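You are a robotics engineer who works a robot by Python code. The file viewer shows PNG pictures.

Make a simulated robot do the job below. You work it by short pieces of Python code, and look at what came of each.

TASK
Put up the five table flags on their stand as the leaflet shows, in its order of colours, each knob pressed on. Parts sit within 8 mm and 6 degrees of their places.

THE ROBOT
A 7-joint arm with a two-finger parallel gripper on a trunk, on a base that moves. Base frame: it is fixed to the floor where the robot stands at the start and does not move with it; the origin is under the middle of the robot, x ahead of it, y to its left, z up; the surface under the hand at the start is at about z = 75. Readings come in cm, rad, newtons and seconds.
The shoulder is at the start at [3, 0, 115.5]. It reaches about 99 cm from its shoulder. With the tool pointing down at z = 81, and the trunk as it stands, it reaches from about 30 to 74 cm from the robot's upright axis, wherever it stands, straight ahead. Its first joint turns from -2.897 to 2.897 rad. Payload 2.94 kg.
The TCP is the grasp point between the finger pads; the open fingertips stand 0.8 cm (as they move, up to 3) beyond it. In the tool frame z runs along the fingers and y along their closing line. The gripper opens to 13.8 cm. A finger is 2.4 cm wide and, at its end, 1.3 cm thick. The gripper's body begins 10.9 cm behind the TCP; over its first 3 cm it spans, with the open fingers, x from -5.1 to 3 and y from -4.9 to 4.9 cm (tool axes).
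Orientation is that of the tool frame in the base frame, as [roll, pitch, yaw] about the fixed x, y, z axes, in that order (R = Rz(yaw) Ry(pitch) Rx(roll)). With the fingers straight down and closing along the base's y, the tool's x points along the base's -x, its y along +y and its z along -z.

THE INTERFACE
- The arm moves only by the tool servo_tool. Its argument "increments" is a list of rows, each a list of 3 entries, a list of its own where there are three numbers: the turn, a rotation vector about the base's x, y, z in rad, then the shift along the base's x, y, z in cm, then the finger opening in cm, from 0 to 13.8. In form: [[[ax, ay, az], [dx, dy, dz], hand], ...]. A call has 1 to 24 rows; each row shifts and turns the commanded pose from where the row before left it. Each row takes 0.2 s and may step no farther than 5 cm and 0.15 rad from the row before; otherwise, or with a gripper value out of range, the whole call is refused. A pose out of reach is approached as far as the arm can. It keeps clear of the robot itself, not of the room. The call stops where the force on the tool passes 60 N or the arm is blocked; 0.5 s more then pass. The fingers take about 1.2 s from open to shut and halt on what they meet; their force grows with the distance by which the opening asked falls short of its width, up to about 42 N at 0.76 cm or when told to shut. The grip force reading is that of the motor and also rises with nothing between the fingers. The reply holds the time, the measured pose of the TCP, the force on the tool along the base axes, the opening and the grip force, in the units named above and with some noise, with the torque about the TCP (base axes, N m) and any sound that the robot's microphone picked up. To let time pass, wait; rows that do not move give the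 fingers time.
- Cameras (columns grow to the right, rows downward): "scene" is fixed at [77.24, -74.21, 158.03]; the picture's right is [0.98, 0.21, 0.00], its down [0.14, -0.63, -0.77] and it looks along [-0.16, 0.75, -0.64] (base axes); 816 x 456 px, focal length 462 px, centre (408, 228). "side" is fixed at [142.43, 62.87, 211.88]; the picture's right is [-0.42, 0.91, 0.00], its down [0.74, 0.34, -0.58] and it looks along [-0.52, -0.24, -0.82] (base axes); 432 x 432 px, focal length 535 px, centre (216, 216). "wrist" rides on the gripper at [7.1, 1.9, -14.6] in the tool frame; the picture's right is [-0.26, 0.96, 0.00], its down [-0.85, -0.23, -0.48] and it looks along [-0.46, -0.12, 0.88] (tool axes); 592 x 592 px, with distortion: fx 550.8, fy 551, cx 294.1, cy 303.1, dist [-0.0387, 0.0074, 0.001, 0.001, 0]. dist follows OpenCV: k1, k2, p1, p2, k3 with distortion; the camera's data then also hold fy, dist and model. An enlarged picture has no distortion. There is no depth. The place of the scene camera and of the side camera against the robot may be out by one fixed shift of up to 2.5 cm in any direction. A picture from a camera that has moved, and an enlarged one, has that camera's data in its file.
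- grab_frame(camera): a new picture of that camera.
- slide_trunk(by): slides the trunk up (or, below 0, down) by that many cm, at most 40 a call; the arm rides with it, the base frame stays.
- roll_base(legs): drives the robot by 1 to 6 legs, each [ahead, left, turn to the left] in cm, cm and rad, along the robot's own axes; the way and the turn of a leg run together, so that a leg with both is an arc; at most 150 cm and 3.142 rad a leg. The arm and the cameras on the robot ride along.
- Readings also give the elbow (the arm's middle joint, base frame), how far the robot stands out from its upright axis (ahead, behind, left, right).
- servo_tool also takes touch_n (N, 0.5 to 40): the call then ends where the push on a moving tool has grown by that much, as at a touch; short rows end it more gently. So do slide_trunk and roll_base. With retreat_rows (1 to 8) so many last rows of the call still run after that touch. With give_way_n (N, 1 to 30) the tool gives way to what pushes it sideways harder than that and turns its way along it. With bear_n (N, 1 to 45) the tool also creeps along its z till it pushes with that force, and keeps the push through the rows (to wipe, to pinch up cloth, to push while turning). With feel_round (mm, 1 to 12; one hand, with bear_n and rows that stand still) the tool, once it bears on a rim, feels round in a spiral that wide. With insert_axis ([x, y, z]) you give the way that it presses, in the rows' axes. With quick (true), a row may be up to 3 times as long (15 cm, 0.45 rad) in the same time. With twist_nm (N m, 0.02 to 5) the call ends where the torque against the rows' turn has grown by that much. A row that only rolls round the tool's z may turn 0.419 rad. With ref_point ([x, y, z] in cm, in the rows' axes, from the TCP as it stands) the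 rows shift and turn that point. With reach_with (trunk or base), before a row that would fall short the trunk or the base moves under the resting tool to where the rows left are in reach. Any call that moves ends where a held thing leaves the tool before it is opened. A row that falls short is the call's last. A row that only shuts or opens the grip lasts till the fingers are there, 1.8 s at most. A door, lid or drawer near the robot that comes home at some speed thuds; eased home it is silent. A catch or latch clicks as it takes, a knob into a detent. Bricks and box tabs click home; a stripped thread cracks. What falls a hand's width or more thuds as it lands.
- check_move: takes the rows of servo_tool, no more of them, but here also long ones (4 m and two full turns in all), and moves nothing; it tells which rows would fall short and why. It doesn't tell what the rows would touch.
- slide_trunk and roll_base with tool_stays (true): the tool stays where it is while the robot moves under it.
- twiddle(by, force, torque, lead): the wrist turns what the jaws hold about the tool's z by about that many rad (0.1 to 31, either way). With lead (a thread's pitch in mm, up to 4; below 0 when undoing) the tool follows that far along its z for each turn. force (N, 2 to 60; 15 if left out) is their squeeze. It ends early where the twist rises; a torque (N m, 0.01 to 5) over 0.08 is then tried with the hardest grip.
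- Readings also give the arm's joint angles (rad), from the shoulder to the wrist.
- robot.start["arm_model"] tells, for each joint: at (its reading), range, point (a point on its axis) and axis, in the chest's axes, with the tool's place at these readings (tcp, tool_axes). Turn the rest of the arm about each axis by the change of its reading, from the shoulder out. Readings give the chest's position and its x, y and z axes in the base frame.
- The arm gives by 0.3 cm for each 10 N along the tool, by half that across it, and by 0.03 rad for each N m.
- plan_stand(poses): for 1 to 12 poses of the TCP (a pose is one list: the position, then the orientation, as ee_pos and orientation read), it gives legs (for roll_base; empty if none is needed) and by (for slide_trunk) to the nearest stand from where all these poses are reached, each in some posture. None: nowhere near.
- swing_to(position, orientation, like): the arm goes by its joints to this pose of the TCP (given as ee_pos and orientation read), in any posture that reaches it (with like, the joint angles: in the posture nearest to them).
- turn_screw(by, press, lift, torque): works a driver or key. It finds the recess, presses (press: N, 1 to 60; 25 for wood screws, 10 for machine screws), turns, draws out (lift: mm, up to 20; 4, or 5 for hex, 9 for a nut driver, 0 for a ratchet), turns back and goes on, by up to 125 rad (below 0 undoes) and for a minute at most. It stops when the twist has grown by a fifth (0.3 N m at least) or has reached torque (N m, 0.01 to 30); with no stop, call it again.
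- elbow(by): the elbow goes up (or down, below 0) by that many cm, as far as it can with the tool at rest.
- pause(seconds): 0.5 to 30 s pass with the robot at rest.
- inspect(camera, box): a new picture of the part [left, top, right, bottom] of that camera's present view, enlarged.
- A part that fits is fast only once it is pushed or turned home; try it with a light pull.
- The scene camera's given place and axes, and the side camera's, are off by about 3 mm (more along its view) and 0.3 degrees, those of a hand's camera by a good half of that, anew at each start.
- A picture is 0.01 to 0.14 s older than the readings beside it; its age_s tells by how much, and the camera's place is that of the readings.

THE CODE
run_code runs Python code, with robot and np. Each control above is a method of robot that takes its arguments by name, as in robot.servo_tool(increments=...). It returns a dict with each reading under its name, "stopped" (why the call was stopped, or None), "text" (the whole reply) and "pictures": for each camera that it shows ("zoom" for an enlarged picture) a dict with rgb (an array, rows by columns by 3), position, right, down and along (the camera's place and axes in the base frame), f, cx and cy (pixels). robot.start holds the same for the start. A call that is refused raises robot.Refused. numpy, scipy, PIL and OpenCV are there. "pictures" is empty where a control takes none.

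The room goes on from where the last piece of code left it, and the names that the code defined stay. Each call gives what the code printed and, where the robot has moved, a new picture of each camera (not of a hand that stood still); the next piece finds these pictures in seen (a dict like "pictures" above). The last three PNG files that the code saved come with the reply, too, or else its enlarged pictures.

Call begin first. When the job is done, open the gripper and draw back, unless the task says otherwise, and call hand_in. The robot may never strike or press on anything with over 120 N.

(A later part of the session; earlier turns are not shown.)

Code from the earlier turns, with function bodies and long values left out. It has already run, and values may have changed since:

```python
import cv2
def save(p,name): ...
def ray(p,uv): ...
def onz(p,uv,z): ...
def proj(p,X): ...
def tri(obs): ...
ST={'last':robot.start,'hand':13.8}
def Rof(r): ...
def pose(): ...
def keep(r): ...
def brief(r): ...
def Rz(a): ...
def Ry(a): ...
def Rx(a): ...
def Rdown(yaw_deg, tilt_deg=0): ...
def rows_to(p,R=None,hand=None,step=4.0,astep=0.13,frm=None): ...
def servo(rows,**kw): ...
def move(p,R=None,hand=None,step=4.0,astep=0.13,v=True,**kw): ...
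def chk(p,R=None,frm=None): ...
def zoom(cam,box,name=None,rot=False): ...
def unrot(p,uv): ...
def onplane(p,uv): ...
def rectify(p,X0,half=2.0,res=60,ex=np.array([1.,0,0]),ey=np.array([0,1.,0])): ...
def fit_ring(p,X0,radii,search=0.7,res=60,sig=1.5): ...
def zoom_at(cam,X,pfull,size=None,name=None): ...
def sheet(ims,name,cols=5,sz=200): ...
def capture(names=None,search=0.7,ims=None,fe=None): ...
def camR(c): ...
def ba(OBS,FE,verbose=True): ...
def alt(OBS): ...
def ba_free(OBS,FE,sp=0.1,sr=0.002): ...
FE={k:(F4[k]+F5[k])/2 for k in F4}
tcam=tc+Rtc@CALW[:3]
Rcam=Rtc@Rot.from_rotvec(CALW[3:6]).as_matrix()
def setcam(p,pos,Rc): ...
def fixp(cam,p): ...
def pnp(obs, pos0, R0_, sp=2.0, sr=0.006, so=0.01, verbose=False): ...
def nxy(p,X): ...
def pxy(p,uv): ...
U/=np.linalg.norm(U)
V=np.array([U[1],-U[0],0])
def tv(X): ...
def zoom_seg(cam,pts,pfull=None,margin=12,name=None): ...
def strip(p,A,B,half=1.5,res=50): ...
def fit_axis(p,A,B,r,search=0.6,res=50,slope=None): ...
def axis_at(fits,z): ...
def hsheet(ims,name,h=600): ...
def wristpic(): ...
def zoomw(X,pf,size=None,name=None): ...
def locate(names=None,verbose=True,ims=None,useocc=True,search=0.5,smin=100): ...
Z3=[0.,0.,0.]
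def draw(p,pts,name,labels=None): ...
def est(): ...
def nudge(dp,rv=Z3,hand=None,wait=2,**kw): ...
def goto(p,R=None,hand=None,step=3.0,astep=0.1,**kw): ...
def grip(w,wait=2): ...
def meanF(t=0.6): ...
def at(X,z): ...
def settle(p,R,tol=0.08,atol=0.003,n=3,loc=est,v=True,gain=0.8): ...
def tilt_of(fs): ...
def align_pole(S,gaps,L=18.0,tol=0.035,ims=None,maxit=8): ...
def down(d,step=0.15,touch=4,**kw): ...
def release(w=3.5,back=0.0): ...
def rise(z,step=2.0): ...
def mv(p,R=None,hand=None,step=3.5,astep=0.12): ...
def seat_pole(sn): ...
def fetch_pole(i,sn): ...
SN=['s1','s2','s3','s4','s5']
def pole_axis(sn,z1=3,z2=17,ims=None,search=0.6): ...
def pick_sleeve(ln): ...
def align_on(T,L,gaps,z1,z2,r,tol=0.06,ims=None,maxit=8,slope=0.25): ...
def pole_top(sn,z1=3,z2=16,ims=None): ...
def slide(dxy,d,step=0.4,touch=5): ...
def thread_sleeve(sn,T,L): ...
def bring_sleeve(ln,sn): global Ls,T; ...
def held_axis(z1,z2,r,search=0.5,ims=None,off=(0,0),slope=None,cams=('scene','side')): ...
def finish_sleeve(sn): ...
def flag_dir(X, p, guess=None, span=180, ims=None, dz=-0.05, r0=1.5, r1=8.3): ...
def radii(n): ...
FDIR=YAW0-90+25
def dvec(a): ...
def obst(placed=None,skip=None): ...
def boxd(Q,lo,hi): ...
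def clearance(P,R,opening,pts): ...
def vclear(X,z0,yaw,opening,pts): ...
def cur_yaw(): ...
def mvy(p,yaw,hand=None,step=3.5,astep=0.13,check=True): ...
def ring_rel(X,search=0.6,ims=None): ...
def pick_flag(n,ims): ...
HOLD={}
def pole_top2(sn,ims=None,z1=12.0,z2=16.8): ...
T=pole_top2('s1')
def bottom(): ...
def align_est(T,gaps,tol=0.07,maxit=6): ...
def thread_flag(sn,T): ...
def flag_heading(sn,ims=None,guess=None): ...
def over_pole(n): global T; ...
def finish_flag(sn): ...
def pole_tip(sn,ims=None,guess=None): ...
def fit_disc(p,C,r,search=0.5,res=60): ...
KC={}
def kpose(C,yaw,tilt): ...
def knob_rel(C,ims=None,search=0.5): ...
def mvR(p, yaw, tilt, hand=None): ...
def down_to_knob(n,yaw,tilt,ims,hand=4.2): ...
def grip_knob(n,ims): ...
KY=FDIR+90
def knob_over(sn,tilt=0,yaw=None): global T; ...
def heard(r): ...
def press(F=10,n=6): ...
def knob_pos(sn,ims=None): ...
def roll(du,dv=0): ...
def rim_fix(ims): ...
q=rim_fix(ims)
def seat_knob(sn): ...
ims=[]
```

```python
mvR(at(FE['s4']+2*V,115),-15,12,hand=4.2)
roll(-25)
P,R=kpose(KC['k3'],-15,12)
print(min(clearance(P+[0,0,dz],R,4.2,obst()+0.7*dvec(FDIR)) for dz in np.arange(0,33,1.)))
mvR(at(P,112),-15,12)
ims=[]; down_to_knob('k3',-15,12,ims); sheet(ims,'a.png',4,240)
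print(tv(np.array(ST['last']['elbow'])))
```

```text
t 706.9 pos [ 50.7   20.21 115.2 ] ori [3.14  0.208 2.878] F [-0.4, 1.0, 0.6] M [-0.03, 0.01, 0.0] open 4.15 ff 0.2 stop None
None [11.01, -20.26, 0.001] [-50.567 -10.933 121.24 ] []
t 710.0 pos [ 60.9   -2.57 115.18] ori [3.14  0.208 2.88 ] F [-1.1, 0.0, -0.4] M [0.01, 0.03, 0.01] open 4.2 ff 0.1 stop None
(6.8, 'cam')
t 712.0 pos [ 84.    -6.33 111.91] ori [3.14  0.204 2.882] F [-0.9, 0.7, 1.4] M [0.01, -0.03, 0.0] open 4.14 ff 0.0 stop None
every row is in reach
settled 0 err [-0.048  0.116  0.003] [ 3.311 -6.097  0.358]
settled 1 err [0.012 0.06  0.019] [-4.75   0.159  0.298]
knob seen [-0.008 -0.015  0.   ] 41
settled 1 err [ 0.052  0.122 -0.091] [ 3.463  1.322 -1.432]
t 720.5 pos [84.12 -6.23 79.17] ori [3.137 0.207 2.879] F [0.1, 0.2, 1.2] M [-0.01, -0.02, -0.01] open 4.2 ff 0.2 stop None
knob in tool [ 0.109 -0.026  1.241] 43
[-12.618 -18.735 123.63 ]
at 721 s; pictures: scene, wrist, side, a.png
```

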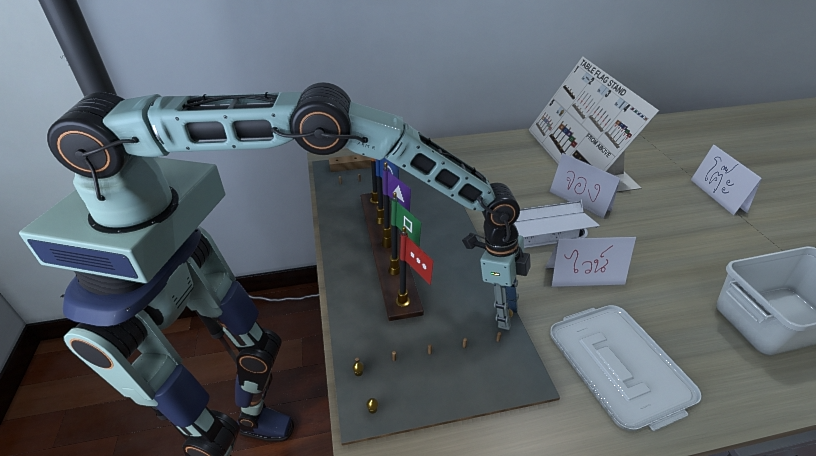

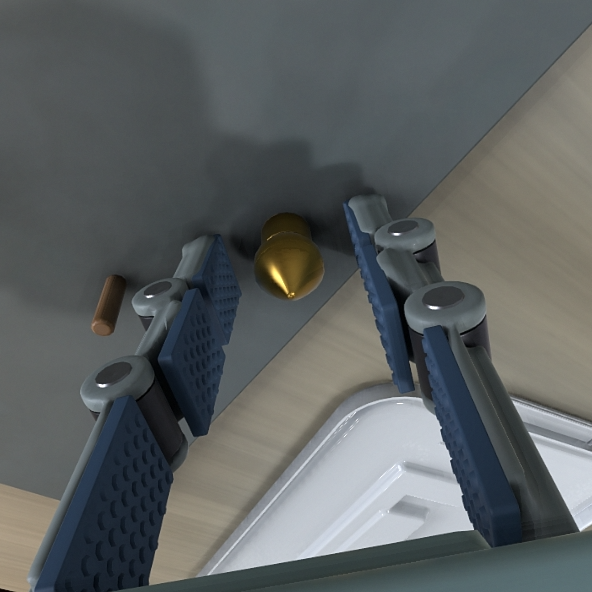

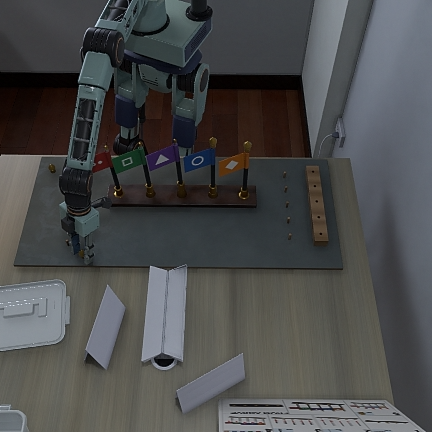

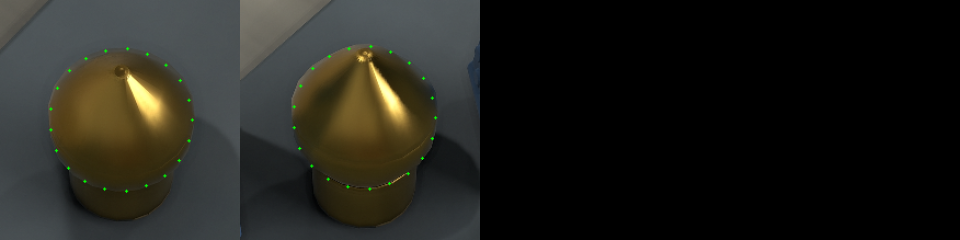

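```python
ims=[]; grip_knob('k3',ims); q=rim_fix(ims); HOLD['top']=HOLD['top']+q; print(HOLD)
rise(112,2.5)
knob_over('s3',12)
```

```text
t 721.2 pos [84.13 -6.25 79.18] ori [3.137 0.207 2.879] F [-0.4, 0.2, 0.3] M [0.0, 0.01, 0.01] open 2.8 ff 0.4 stop None
t 722.4 pos [84.13 -6.26 79.16] ori [3.137 0.207 2.879] F [-1.2, 0.0, 0.7] M [-0.02, -0.03, -0.02] open 2.13 ff 41.6 stop None
knob in tool [ 0.138 -0.066  1.23 ] 44
t 724.5 pos [84.09 -6.04 82.67] ori [3.137 0.207 2.879] F [0.2, 0.1, -0.1] M [0.01, 0.01, -0.01] open 2.13 ff 40.8 stop None
rim offset in tool [-0.083  0.033  0.017] 2.29
{'top': array([ 0.055, -0.033,  1.248]), 'L': np.float64(6.87882811643442), 'axis': array([ 0.205, -0.003,  0.979]), 'name': 'k3', 'len': 2.0}
t 727.4 pos [ 84.11  -5.91 111.76] ori [3.137 0.207 2.879] F [1.3, 0.0, -0.8] M [0.03, 0.04, 0.03] open 2.13 ff 41.2 stop None
s3 tip [ 0.463 -0.593 19.15 ] 0.75 [0.376, 0.417] [3.08, 2.76]
t 730.2 pos [ 53.08   9.4  112.01] ori [-3.139  0.207 -2.286] F [0.4, 0.1, 0.2] M [-0.01, 0.04, 0.02] open 2.13 ff 40.9 stop None
settled 1 err [ 0.023  0.068 -0.053] [-4.903  2.759 -4.507]
tip seen by wrist [-0.005  0.087  0.   ] 148 bottom [0.015 0.051 3.246]
e [0.015 0.051 3.246]
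e [-0.015 -0.067  1.251]
e [0.027 0.003 0.491]
at 733 s; pictures: scene, wrist, side, b.png, c.png, a.png
```

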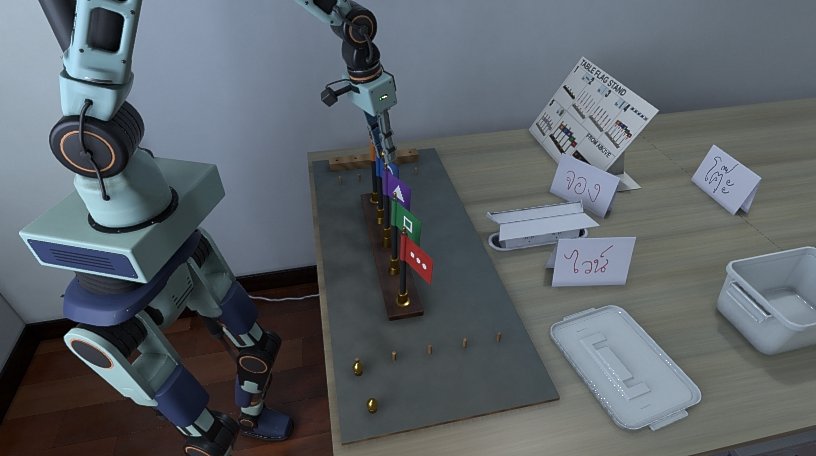

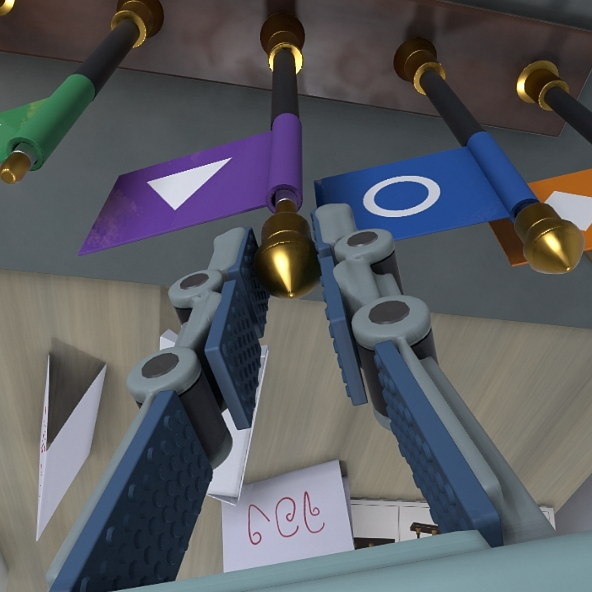

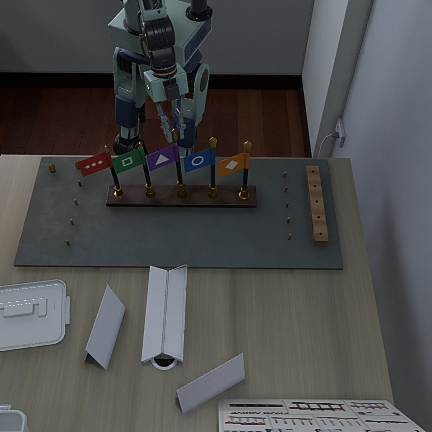

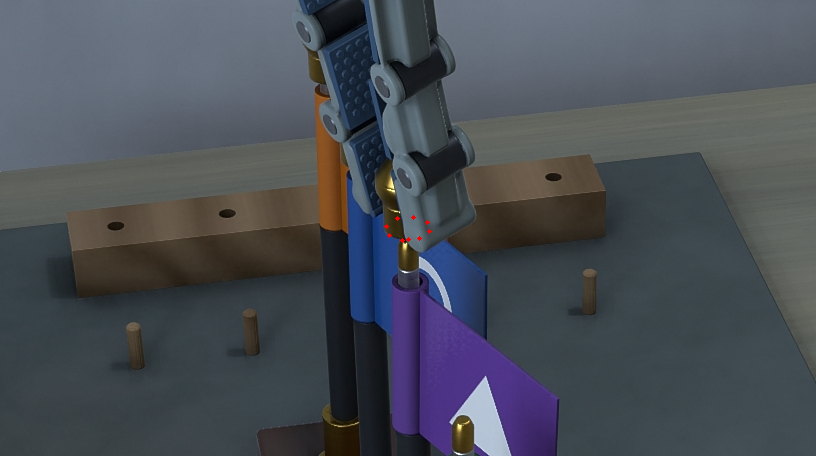

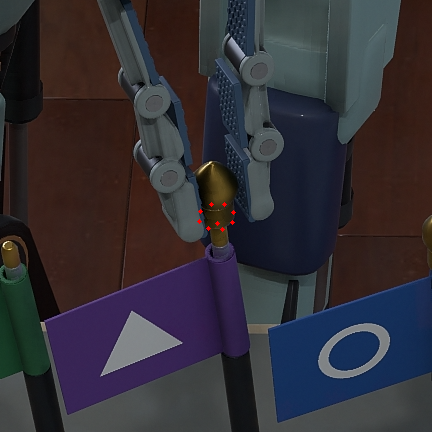

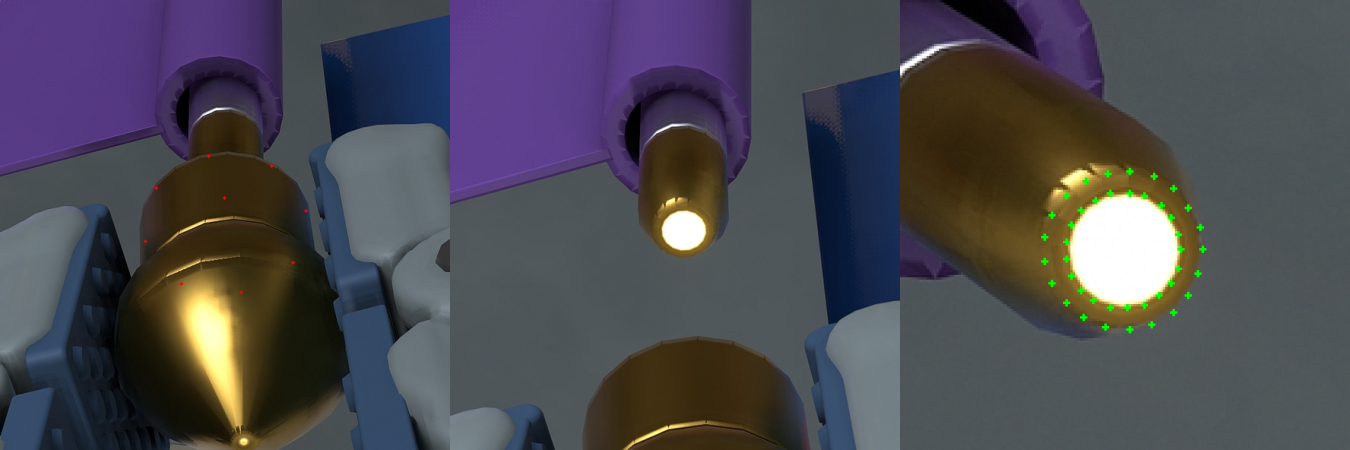

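```python
seat_knob('s3')
for s in ('s3','s4','s5'): knob_pos(s)
mvR(at(FE['s1']-8*V,113),0,0,hand=4.2)
mvy(at(KC['k5'],112),-65.8)
ims=[]; down_to_knob('k5',-65.8,0,ims); sheet(ims,'a.png',4,240)
```

```text
t 735.7 pos [ 53.18   9.48 105.7 ] ori [-3.138  0.204 -2.284] F [0.1, -0.7, -0.5] M [0.01, -0.01, -0.02] open 2.13 ff 40.3 stop None
e [-0.035 -0.096 -0.648] []
t 736.9 pos [ 52.72  10.28 105.47] ori [-3.14   0.205 -2.289] F [-0.5, -0.6, 0.0] M [0.01, 0.03, 0.02] open 2.13 ff 40.4 stop None
e [ 0.127  0.079 18.421] []
STOPPED: stopped in row 8: the force on the tool changed by as much as was asked; the commanded pose now lies on the row's line, as far along as the tool got
t 739.1 pos [ 52.89  10.25 104.93] ori [ 3.141  0.204 -2.288] F [-0.6, 0.7, 1.1] M [0.09, 0.06, -0.05] open 2.13 ff 41.4 stop stopped in row 8: the force on the tool changed by as much as was asked; the commanded pose now lies on the row's line, as far along as the tool got
e [ 0.236  0.024 17.827] ['heard: snap']
press [52.96, 10.21, 104.97] [-0.5, 0.5, 1.8] []
press [52.95, 10.23, 104.96] [0.0, 0.0, 4.7] []
press [52.95, 10.26, 104.96] [0.1, 0.4, 9.4] []
press [52.81, 10.21, 104.95] [-1.2, 0.1, 10.1] []
home [ 0.098  0.079 17.84 ]
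t 744.5 pos [ 52.8   10.2  104.81] ori [ 3.14   0.206 -2.287] F [0.2, 1.0, -0.1] M [-0.02, 0.03, -0.01] open 3.53 ff 0.5 stop None
t 746.0 pos [ 52.65  10.25 113.1 ] ori [ 3.14   0.206 -2.287] F [-0.8, 1.0, -0.3] M [-0.01, 0.01, 0.0] open 3.53 ff 0.2 stop None
s3 knob [ 0.002 -0.095 19.943] [0.002 0.002]
s4 knob [ 0.057 -0.026 19.924] [0.011 0.011]
s5 knob [ 0.193 -0.093 19.93 ] [0.006 0.006]
t 749.3 pos [ 53.64 -10.85 112.95] ori [-3.141 -0.005 -3.137] F [-0.2, -0.1, 0.7] M [-0.01, -0.03, 0.03] open 4.13 ff 0.0 stop None
t 751.6 pos [ 60.99 -33.08 111.82] ori [-3.14   0.001  1.99 ] F [1.1, -0.2, 0.2] M [-0.02, 0.0, -0.01] open 4.13 ff 0.2 stop None
every row is in reach
settled 1 err [ 0.02  -0.006 -0.029] [ 4.745  1.935 -1.646]
settled 1 err [-0.165 -0.039 -0.033] [-3.024 -2.366 -2.073]
knob seen [-0.052  0.009  0.   ] 44
settled 1 err [-0.007 -0.035  0.027] [-1.493 -1.672 -3.712]
t 760.2 pos [ 60.89 -32.95  79.02] ori [3.14  0.002 1.99 ] F [-0.8, -0.7, -0.5] M [-0.01, 0.0, 0.0] open 4.13 ff 0.1 stop None
knob in tool [-0.058 -0.111  1.062] 42
knob in tool [ 0.066 -0.003  1.014] 40
at 761 s; pictures: scene, wrist, side, b.png, c.png, a.png
```

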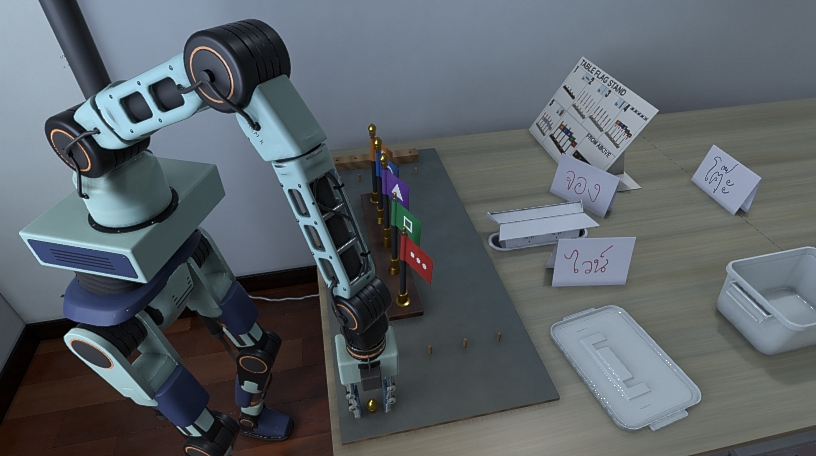

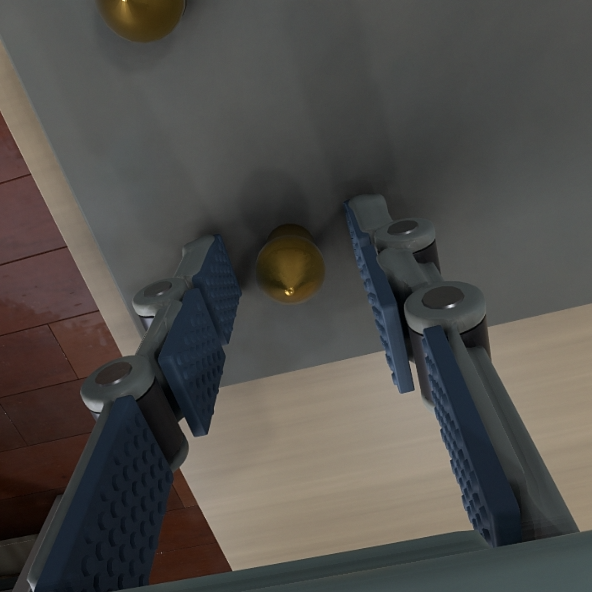

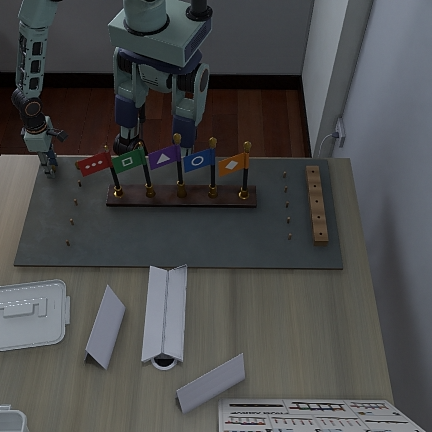

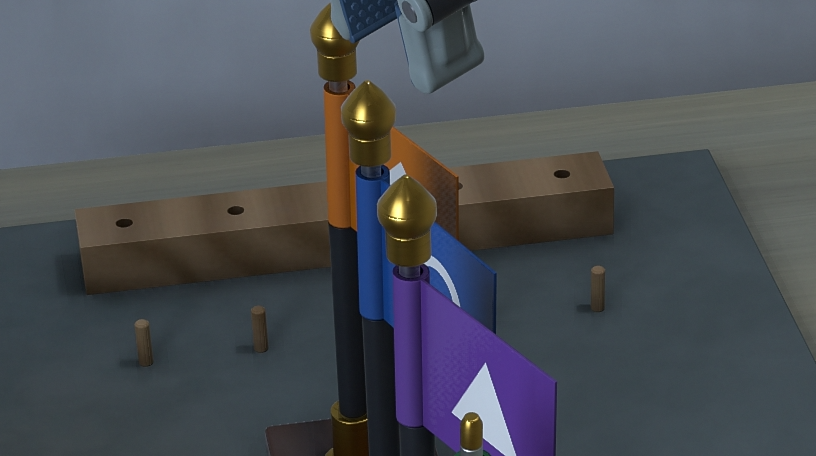

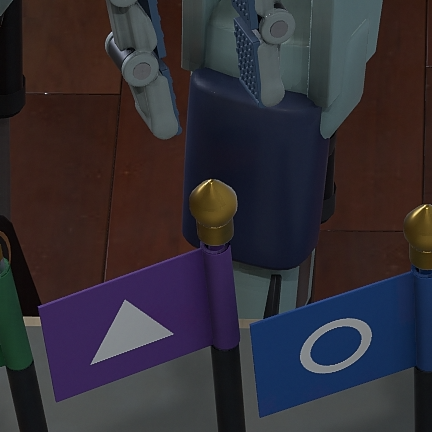

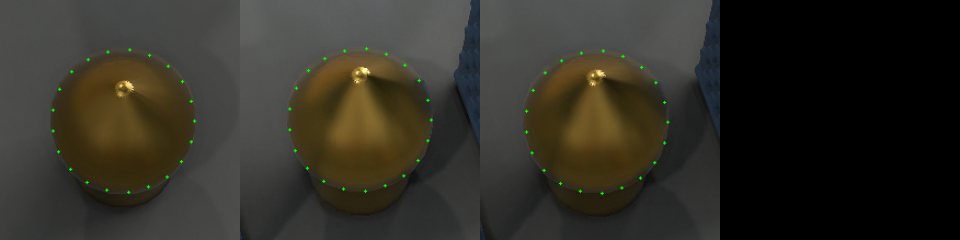

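```python
ims=[]; grip_knob('k5',ims); q=rim_fix(ims); HOLD['top']=HOLD['top']+q; print(HOLD)
rise(112,2.5)
knob_over('s2',0)
```

```text
t 761.5 pos [ 60.82 -33.06  79.02] ori [3.14  0.002 1.99 ] F [-0.8, 0.8, -0.7] M [0.03, -0.01, 0.0] open 2.79 ff 0.7 stop None
t 762.7 pos [ 60.84 -33.1   79.01] ori [3.14  0.002 1.99 ] F [-0.4, 0.5, 0.5] M [0.0, -0.02, 0.0] open 2.14 ff 41.2 stop None
knob in tool [ 0.129 -0.068  1.009] 43
t 764.8 pos [ 60.8  -33.12  82.24] ori [3.14  0.002 1.99 ] F [-0.4, 0.1, 1.1] M [-0.01, 0.01, 0.04] open 2.14 ff 40.9 stop None
rim offset in tool [-0.02   0.046  0.   ] 1.97
{'top': array([ 0.109, -0.022,  1.009]), 'L': np.float64(6.87882811643442), 'axis': array([ 0.002, -0.001,  1.   ]), 'name': 'k5', 'len': 2.0}
t 767.7 pos [ 60.58 -32.92 111.97] ori [3.14  0.002 1.99 ] F [0.0, -0.3, -0.6] M [0.01, 0.01, -0.01] open 2.14 ff 41.2 stop None
s2 tip [ 0.669 -0.462 19.15 ] 0.81 [0.33, 0.41] [3.29, 2.78]
t 771.3 pos [ 57.69   0.92 112.21] ori [-3.141 -0.002 -2.278] F [-0.5, 0.5, -0.4] M [0.02, 0.0, -0.02] open 2.14 ff 41.2 stop None
settled 0 err [-0.045  0.015 -0.103] [-1.589  1.375  3.223]
tip seen by wrist [0.006 0.067 0.   ] 130 bottom [-0.049  0.01   3.198]
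e [-0.049  0.01   3.198]
e [-0.009 -0.021  1.133]
e [-0.028 -0.071  0.494]
e [-0.024 -0.064  0.489]
e [-0.004 -0.046  0.407]
at 775 s; pictures: scene, wrist, side, b.png, c.png, a.png
```

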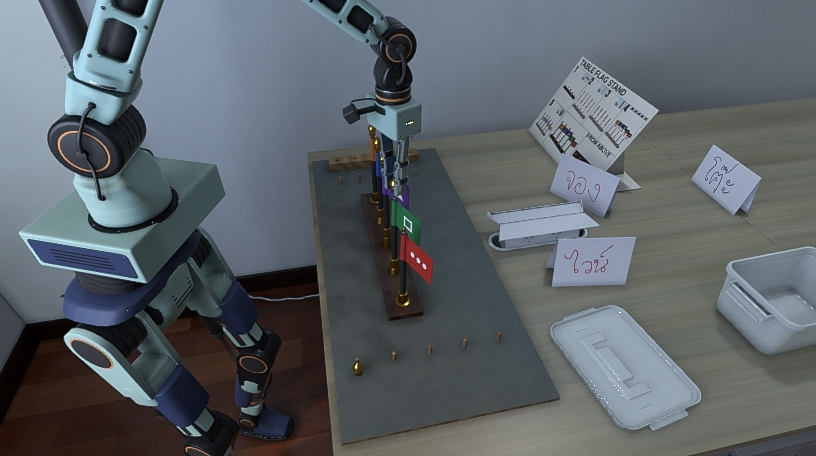

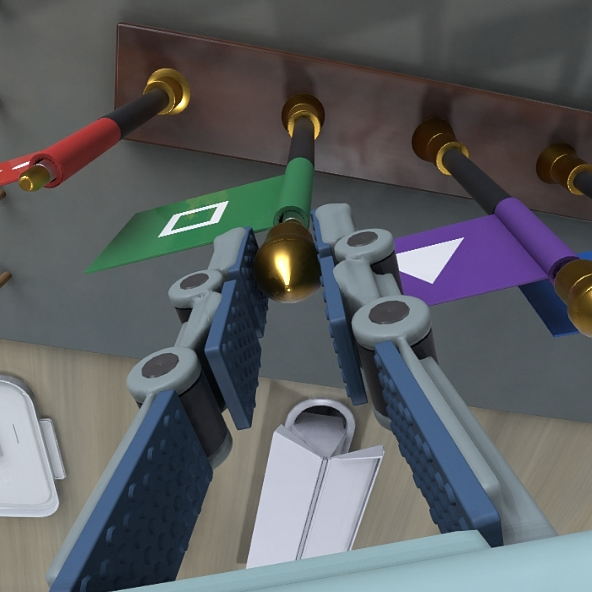

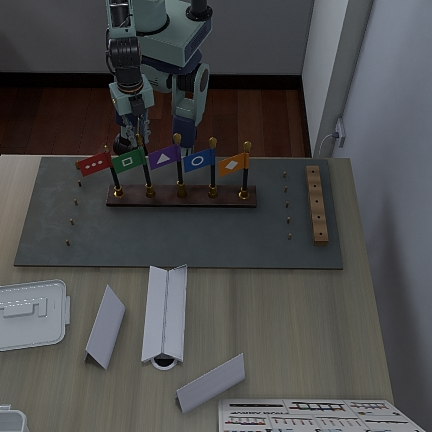

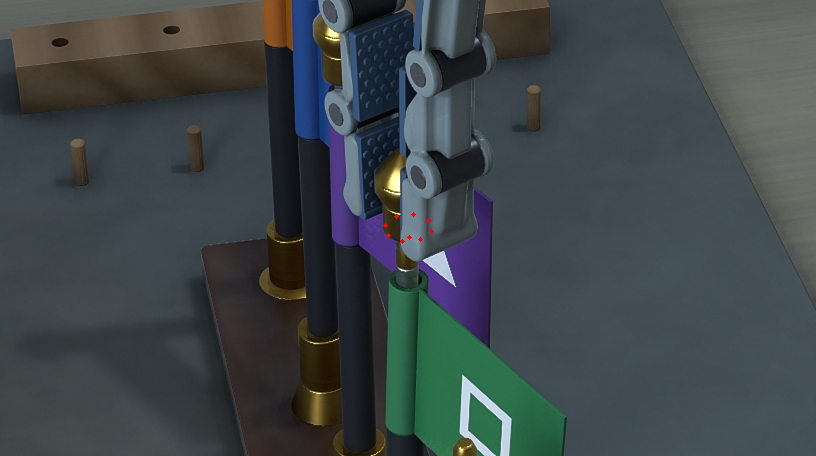

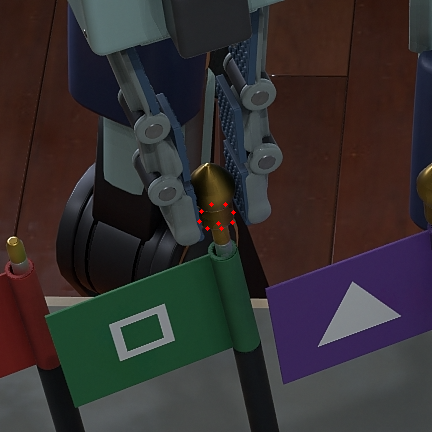

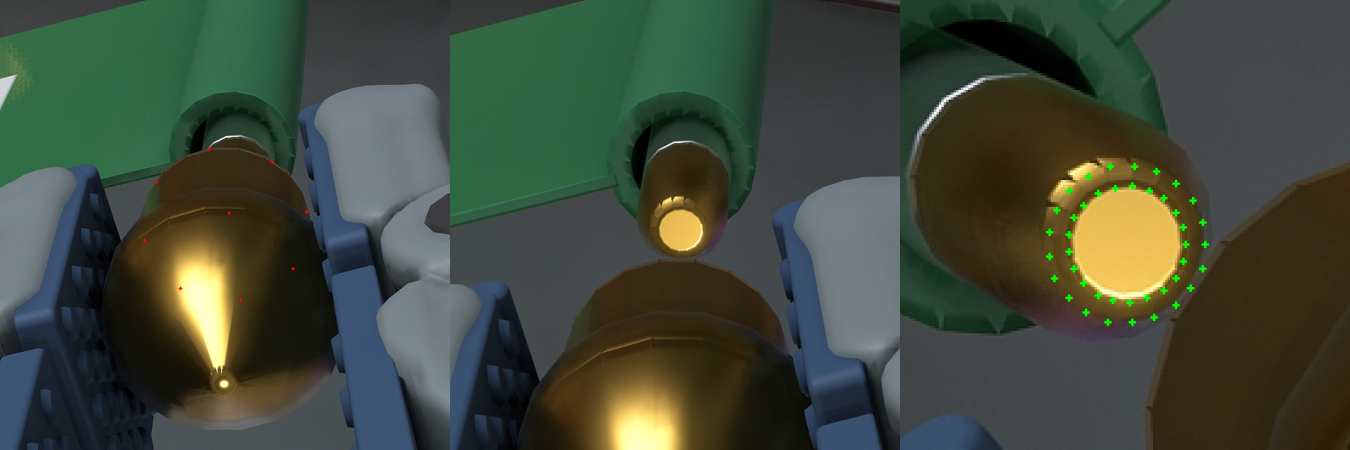

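```python
nudge([-0.04,0.07,0]); print(bottom()-T)
seat_knob('s2')
for s in ('s2','s3','s4','s5'): knob_pos(s)
mvy(at(KC['k4'],112),-65.8,hand=4.2)
ims=[]; down_to_knob('k4',-65.8,0,ims); sheet(ims,'a.png',4,240)
```

```text
[-0.022  0.048  0.42 ]
t 778.5 pos [ 57.66   0.93 104.01] ori [ 3.141 -0.004 -2.28 ] F [-0.4, -0.5, 0.2] M [0.0, 0.0, -0.04] open 2.14 ff 40.8 stop None
e [ 0.041 -0.03  -0.623] []
t 779.6 pos [ 57.03   1.55 103.88] ori [ 3.141 -0.004 -2.28 ] F [0.3, 0.8, -0.2] M [-0.01, 0.01, 0.02] open 2.14 ff 41.0 stop None
e [ 0.054  0.035 18.365] []
STOPPED: stopped in row 7: the force on the tool changed by as much as was asked; the commanded pose now lies on the row's line, as far along as the tool got
t 781.6 pos [ 57.15   1.44 103.36] ori [ 3.139 -0.001 -2.28 ] F [-0.5, 0.4, 1.1] M [0.08, 0.09, -0.03] open 2.14 ff 40.9 stop stopped in row 7: the force on the tool changed by as much as was asked; the commanded pose now lies on the row's line, as far along as the tool got
e [ 0.189  0.001 17.945] ['heard: snap']
press [57.14, 1.45, 103.36] [-0.5, 0.7, 4.5] []
press [57.15, 1.42, 103.35] [-0.9, 0.7, 6.1] []
press [57.16, 1.45, 103.35] [-0.6, 0.4, 9.2] []
press [57.17, 1.47, 103.35] [-1.6, -0.4, 11.2] []
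home [ 0.211  0.033 17.935]
t 787.3 pos [ 56.99   1.4  103.29] ori [ 3.139 -0.001 -2.278] F [-0.5, -0.3, -1.1] M [-0.02, 0.0, -0.03] open 3.58 ff 0.0 stop None
t 788.8 pos [ 57.04   1.58 112.97] ori [ 3.139 -0.001 -2.278] F [0.1, 0.1, -0.6] M [0.0, 0.0, 0.03] open 3.58 ff 0.0 stop None
s2 knob [ 0.492 -0.431 19.944] [0.005 0.005]
s3 knob [ 0.05  -0.119 19.937] [0.007 0.007]
s4 knob [ 0.075 -0.069 19.906] [0.018 0.018]
s5 knob [ 0.237 -0.142 19.929] [0.022 0.022]
t 793.5 pos [ 56.04 -26.16 111.95] ori [ 3.138 -0.001  1.988] F [0.4, -0.2, -0.5] M [-0.03, -0.03, -0.01] open 4.17 ff 0.0 stop None
every row is in reach
settled 0 err [-0.124  0.04  -0.031] [-1.314  0.376 -3.373]
settled 1 err [ 0.032 -0.023 -0.019] [ 0.783  3.658 -4.231]
knob seen [-0.083 -0.011  0.   ] 43
settled 0 err [ 0.006 -0.077 -0.035] [ 2.02  -4.48  -4.762]
t 800.7 pos [ 56.   -26.17  79.09] ori [3.135 0.    1.988] F [0.1, 0.1, 0.5] M [-0.03, 0.03, 0.01] open 4.17 ff 0.1 stop None
knob in tool [ 0.046 -0.065  1.113] 36
at 801 s; pictures: scene, wrist, side, b.png, c.png, a.png
```

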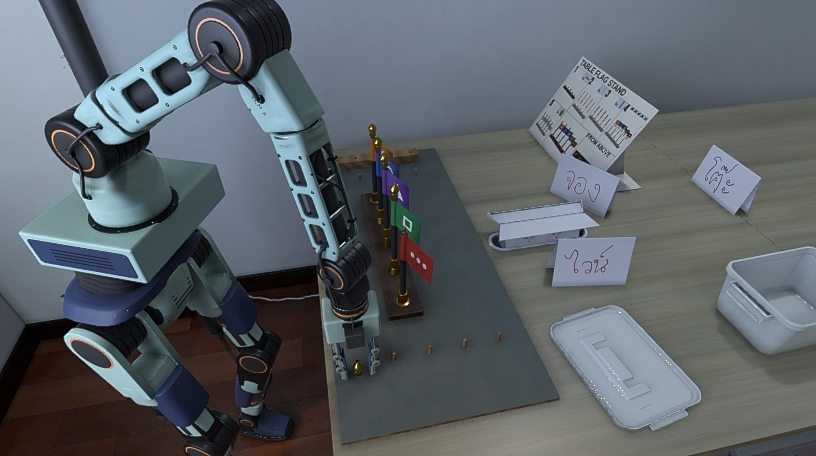

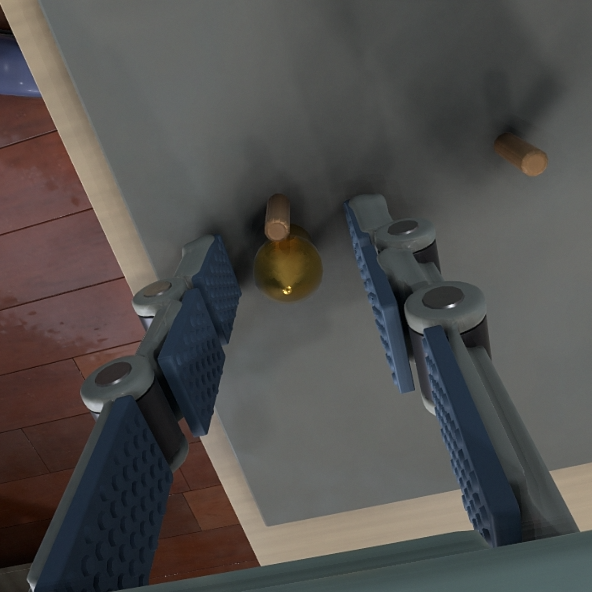

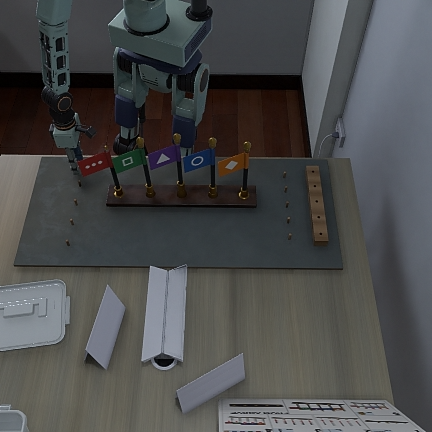

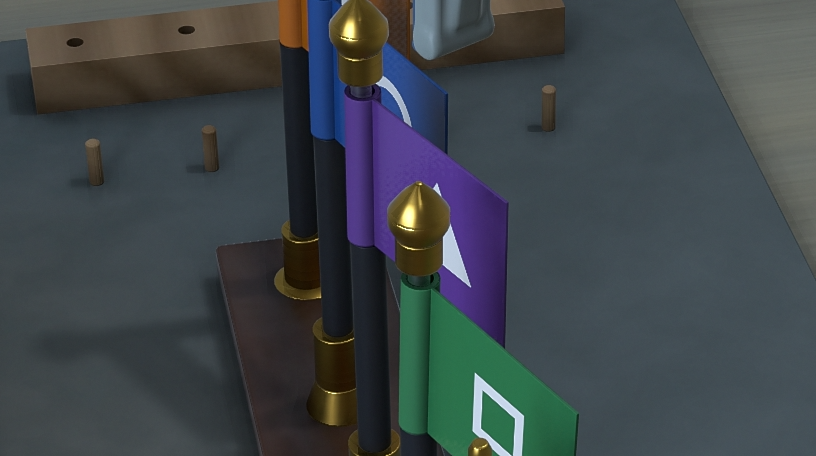

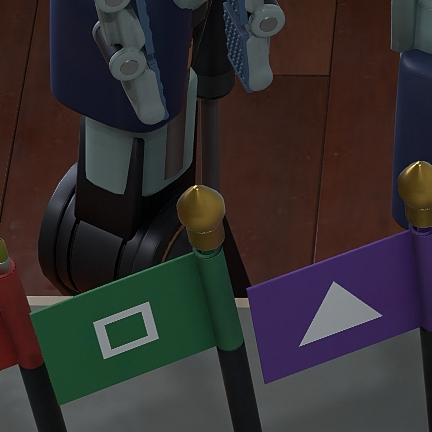

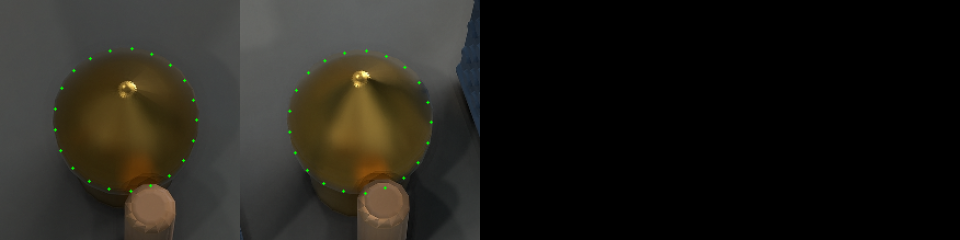

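```python
ims=[]; C=KC['k4']
grip(2.8,0); r=grip(1.3); assert 1.7<r['opening']<2.4 and r['finger_force']>8
Y,s,P,R=knob_rel(C,ims,0.3); q=R.T@(Y-P); print('knob in tool',q,round(s))
HOLD.update(top=q,axis=R.T@np.array([0,0,-1.]),len=2.0,name='k4')
st=[float(x) for x in (-0.15*U+[0,0,0.4])]
r=servo([[Z3,st,1.3]]*8,touch_n=5); brief(r); assert not r['stopped']
q=rim_fix(ims); HOLD['top']=HOLD['top']+q; print(HOLD)
rise(112,2.5)
knob_over('s1',0)
```

```text
t 801.3 pos [ 56.   -26.18  79.08] ori [3.135 0.    1.988] F [0.3, 1.3, 0.8] M [-0.02, -0.01, 0.05] open 2.74 ff 0.1 stop None
t 802.5 pos [ 56.   -26.18  79.07] ori [3.135 0.    1.988] F [0.5, -0.3, -0.4] M [0.0, 0.01, 0.03] open 2.09 ff 40.9 stop None
knob in tool [ 0.051 -0.063  1.093] 38
t 804.6 pos [ 56.21 -27.22  82.26] ori [3.135 0.    1.988] F [-0.8, -0.4, -0.4] M [0.01, -0.02, -0.01] open 2.09 ff 41.5 stop None
rim offset in tool [-0.011  0.05   0.   ] 2.23
{'top': array([ 0.04 , -0.013,  1.093]), 'L': np.float64(6.87882811643442), 'axis': array([-0.001, -0.005,  1.   ]), 'name': 'k4', 'len': 2.0}
t 807.5 pos [ 56.37 -27.31 112.31] ori [3.135 0.    1.988] F [-0.3, 1.0, -0.5] M [0.0, 0.0, 0.02] open 2.09 ff 41.2 stop None
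s1 tip [ 0.614 -0.416 19.15 ] 0.74 [0.38, 0.34] [2.57, 1.71]
t 811.2 pos [ 61.64  -7.79 111.9 ] ori [ 3.138  0.008 -2.279] F [-0.1, 0.9, 0.3] M [0.02, -0.02, 0.01] open 2.09 ff 41.0 stop None
settled 1 err [-0.014 -0.017 -0.009] [-6.22  -1.364 -2.632]
tip seen by wrist [0.07  0.056 0.   ] 118 bottom [-0.01  -0.036  3.291]
e [-0.01  -0.036  3.291]
e [ 0.012 -0.106  1.017]
e [0.014 0.129 0.709]
e [-0.117  0.044  0.576]
e [-0.08   0.062  0.566]
e [ 0.028 -0.05   0.562]
at 817 s; pictures: scene, wrist, side, b.png, c.png, a.png
```

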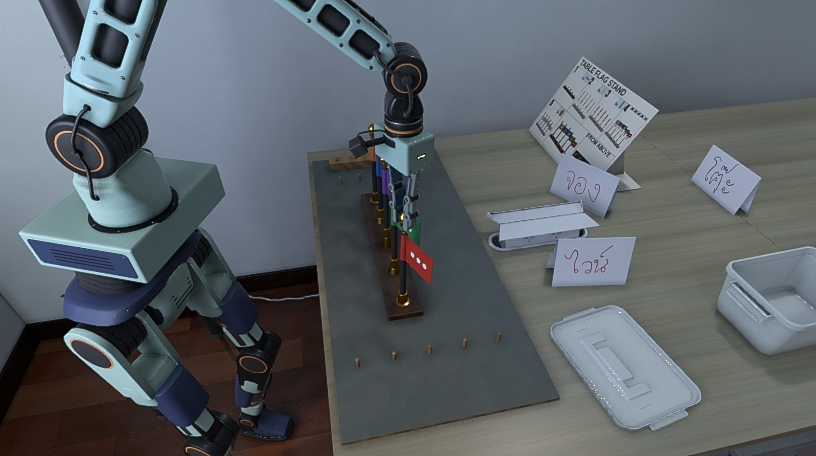

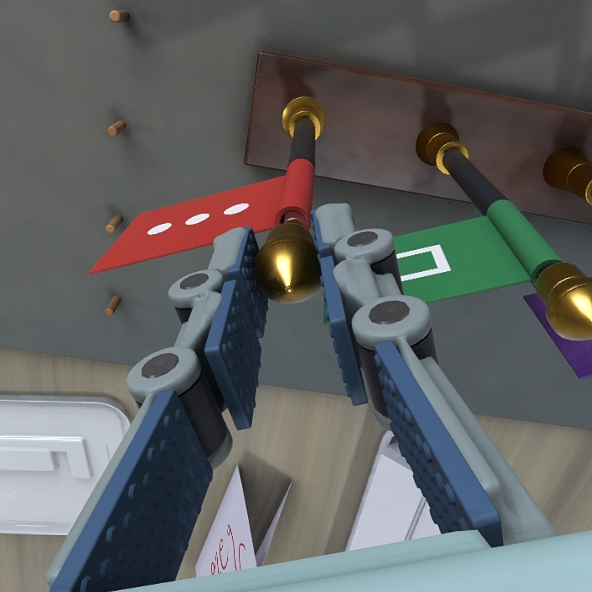

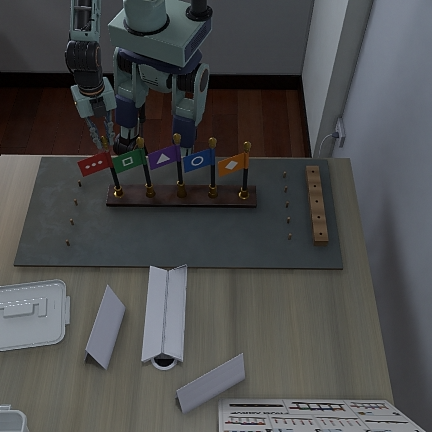

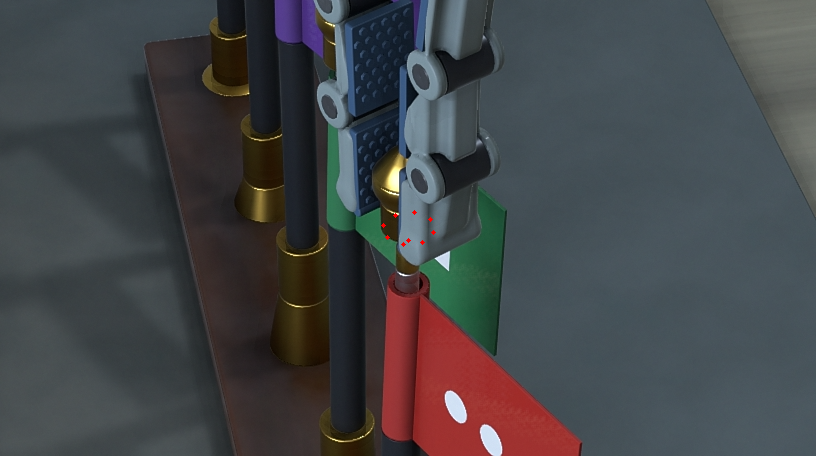

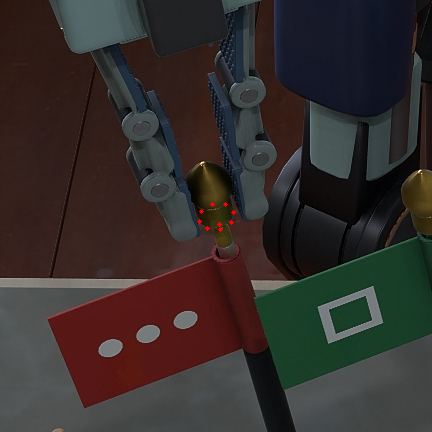

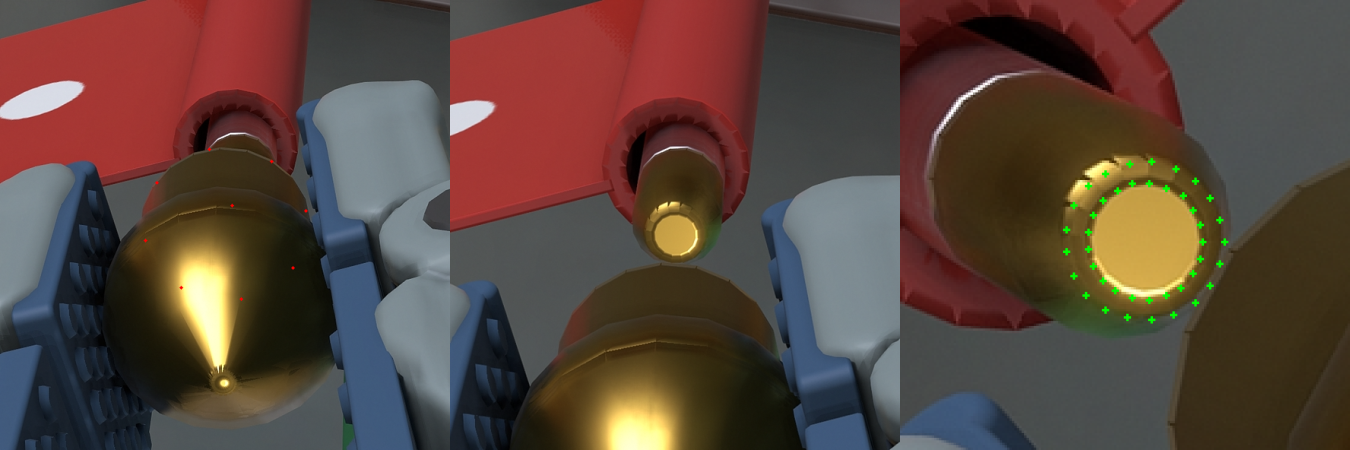

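```python
nudge([-0.04,0.08,0]); print(bottom()-T)
S_=FE['s1']
r=down(1.2,0.1,2.5); print('e',bottom()-T,heard(r)); assert not r['stopped']
r=slide((S_-0.12*dvec(FDIR)-bottom())[:2],0.1,0.025,2.5); print('e',bottom()-S_,heard(r)); assert not r['stopped']
r=down(1.2,0.1,2.5); print('e',bottom()-S_,heard(r))
tot=press(); e=bottom()-S_; print('home',e); assert abs(e[2]-17.8)<0.25
release(3.6,back=tot*0.8); rise(113)
mvy(at(FE['s1']-12*U-8*V,114),KY)
keep(robot.pause(seconds=1))
ims=[]; KP={s:knob_pos(s,ims) for s in SN}; sheet(ims,'a.png',4,200)
pts=[FE[s]+[0,0,21] for s in SN]+[FE[s]+[0,0,10]+8.8*dvec(FDIR) for s in SN]
Za=zoom_seg('scene',pts,name='b.png'); Zb=zoom_seg('side',pts,name='c.png')
```

```text
[ 0.035 -0.065  0.577]
t 820.3 pos [ 61.52  -7.84 102.75] ori [-3.136 -0.004 -2.285] F [0.6, 0.4, 0.6] M [-0.01, 0.0, -0.02] open 2.09 ff 41.4 stop None
e [ 0.007  0.083 -0.518] []
t 821.6 pos [ 60.67  -7.43 102.69] ori [-3.139 -0.002 -2.283] F [0.7, -0.4, 0.1] M [0.01, 0.0, -0.01] open 2.09 ff 41.6 stop None
e [-0.115  0.108 18.57 ] []
STOPPED: stopped in row 9: the force on the tool changed by as much as was asked; the commanded pose now lies on the row's line, as far along as the tool got
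t 824.0 pos [ 60.86  -7.4  102.11] ori [-3.138 -0.002 -2.285] F [0.8, 0.0, 1.8] M [0.03, -0.02, 0.0] open 2.09 ff 41.2 stop stopped in row 9: the force on the tool changed by as much as was asked; the commanded pose now lies on the row's line, as far along as the tool got
e [-0.013  0.114 17.939] ['heard: snap']
press [60.81, -7.49, 102.03] [0.4, 0.4, 2.8] []
press [60.81, -7.48, 102.02] [0.6, 1.0, 4.7] []
press [60.83, -7.46, 102.02] [-0.4, -0.3, 9.1] []
press [60.84, -7.44, 102.01] [-0.8, -0.1, 11.6] []
home [-0.045  0.077 17.89 ]
t 829.5 pos [ 60.79  -7.42 101.92] ori [-3.138 -0.002 -2.285] F [-0.7, -0.6, -0.2] M [-0.01, -0.03, -0.03] open 3.62 ff 0.4 stop None
t 831.3 pos [ 60.76  -7.41 112.98] ori [-3.138 -0.002 -2.285] F [-0.2, -0.2, -0.4] M [-0.01, -0.02, 0.01] open 3.56 ff 0.1 stop None
t 832.8 pos [ 58.33 -21.79 113.86] ori [ 3.14   0.001 -2.282] F [-0.9, -0.6, -0.6] M [-0.03, -0.01, 0.06] open 3.61 ff 0.0 stop None
s1 knob [ 0.638 -0.429 19.934] [0.004 0.004]
s2 knob [ 0.623 -0.541 19.94 ] [0.005 0.005]
s3 knob [-0.069 -0.467 19.215] [0.346 0.346]
s4 knob [ 0.596  0.113 20.5  ] [0.044 0.044]
s5 knob [ 0.524 -0.166 19.969] [0.12 0.12]
at 834 s; pictures: scene, wrist, side, a.png, b.png, c.png
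```

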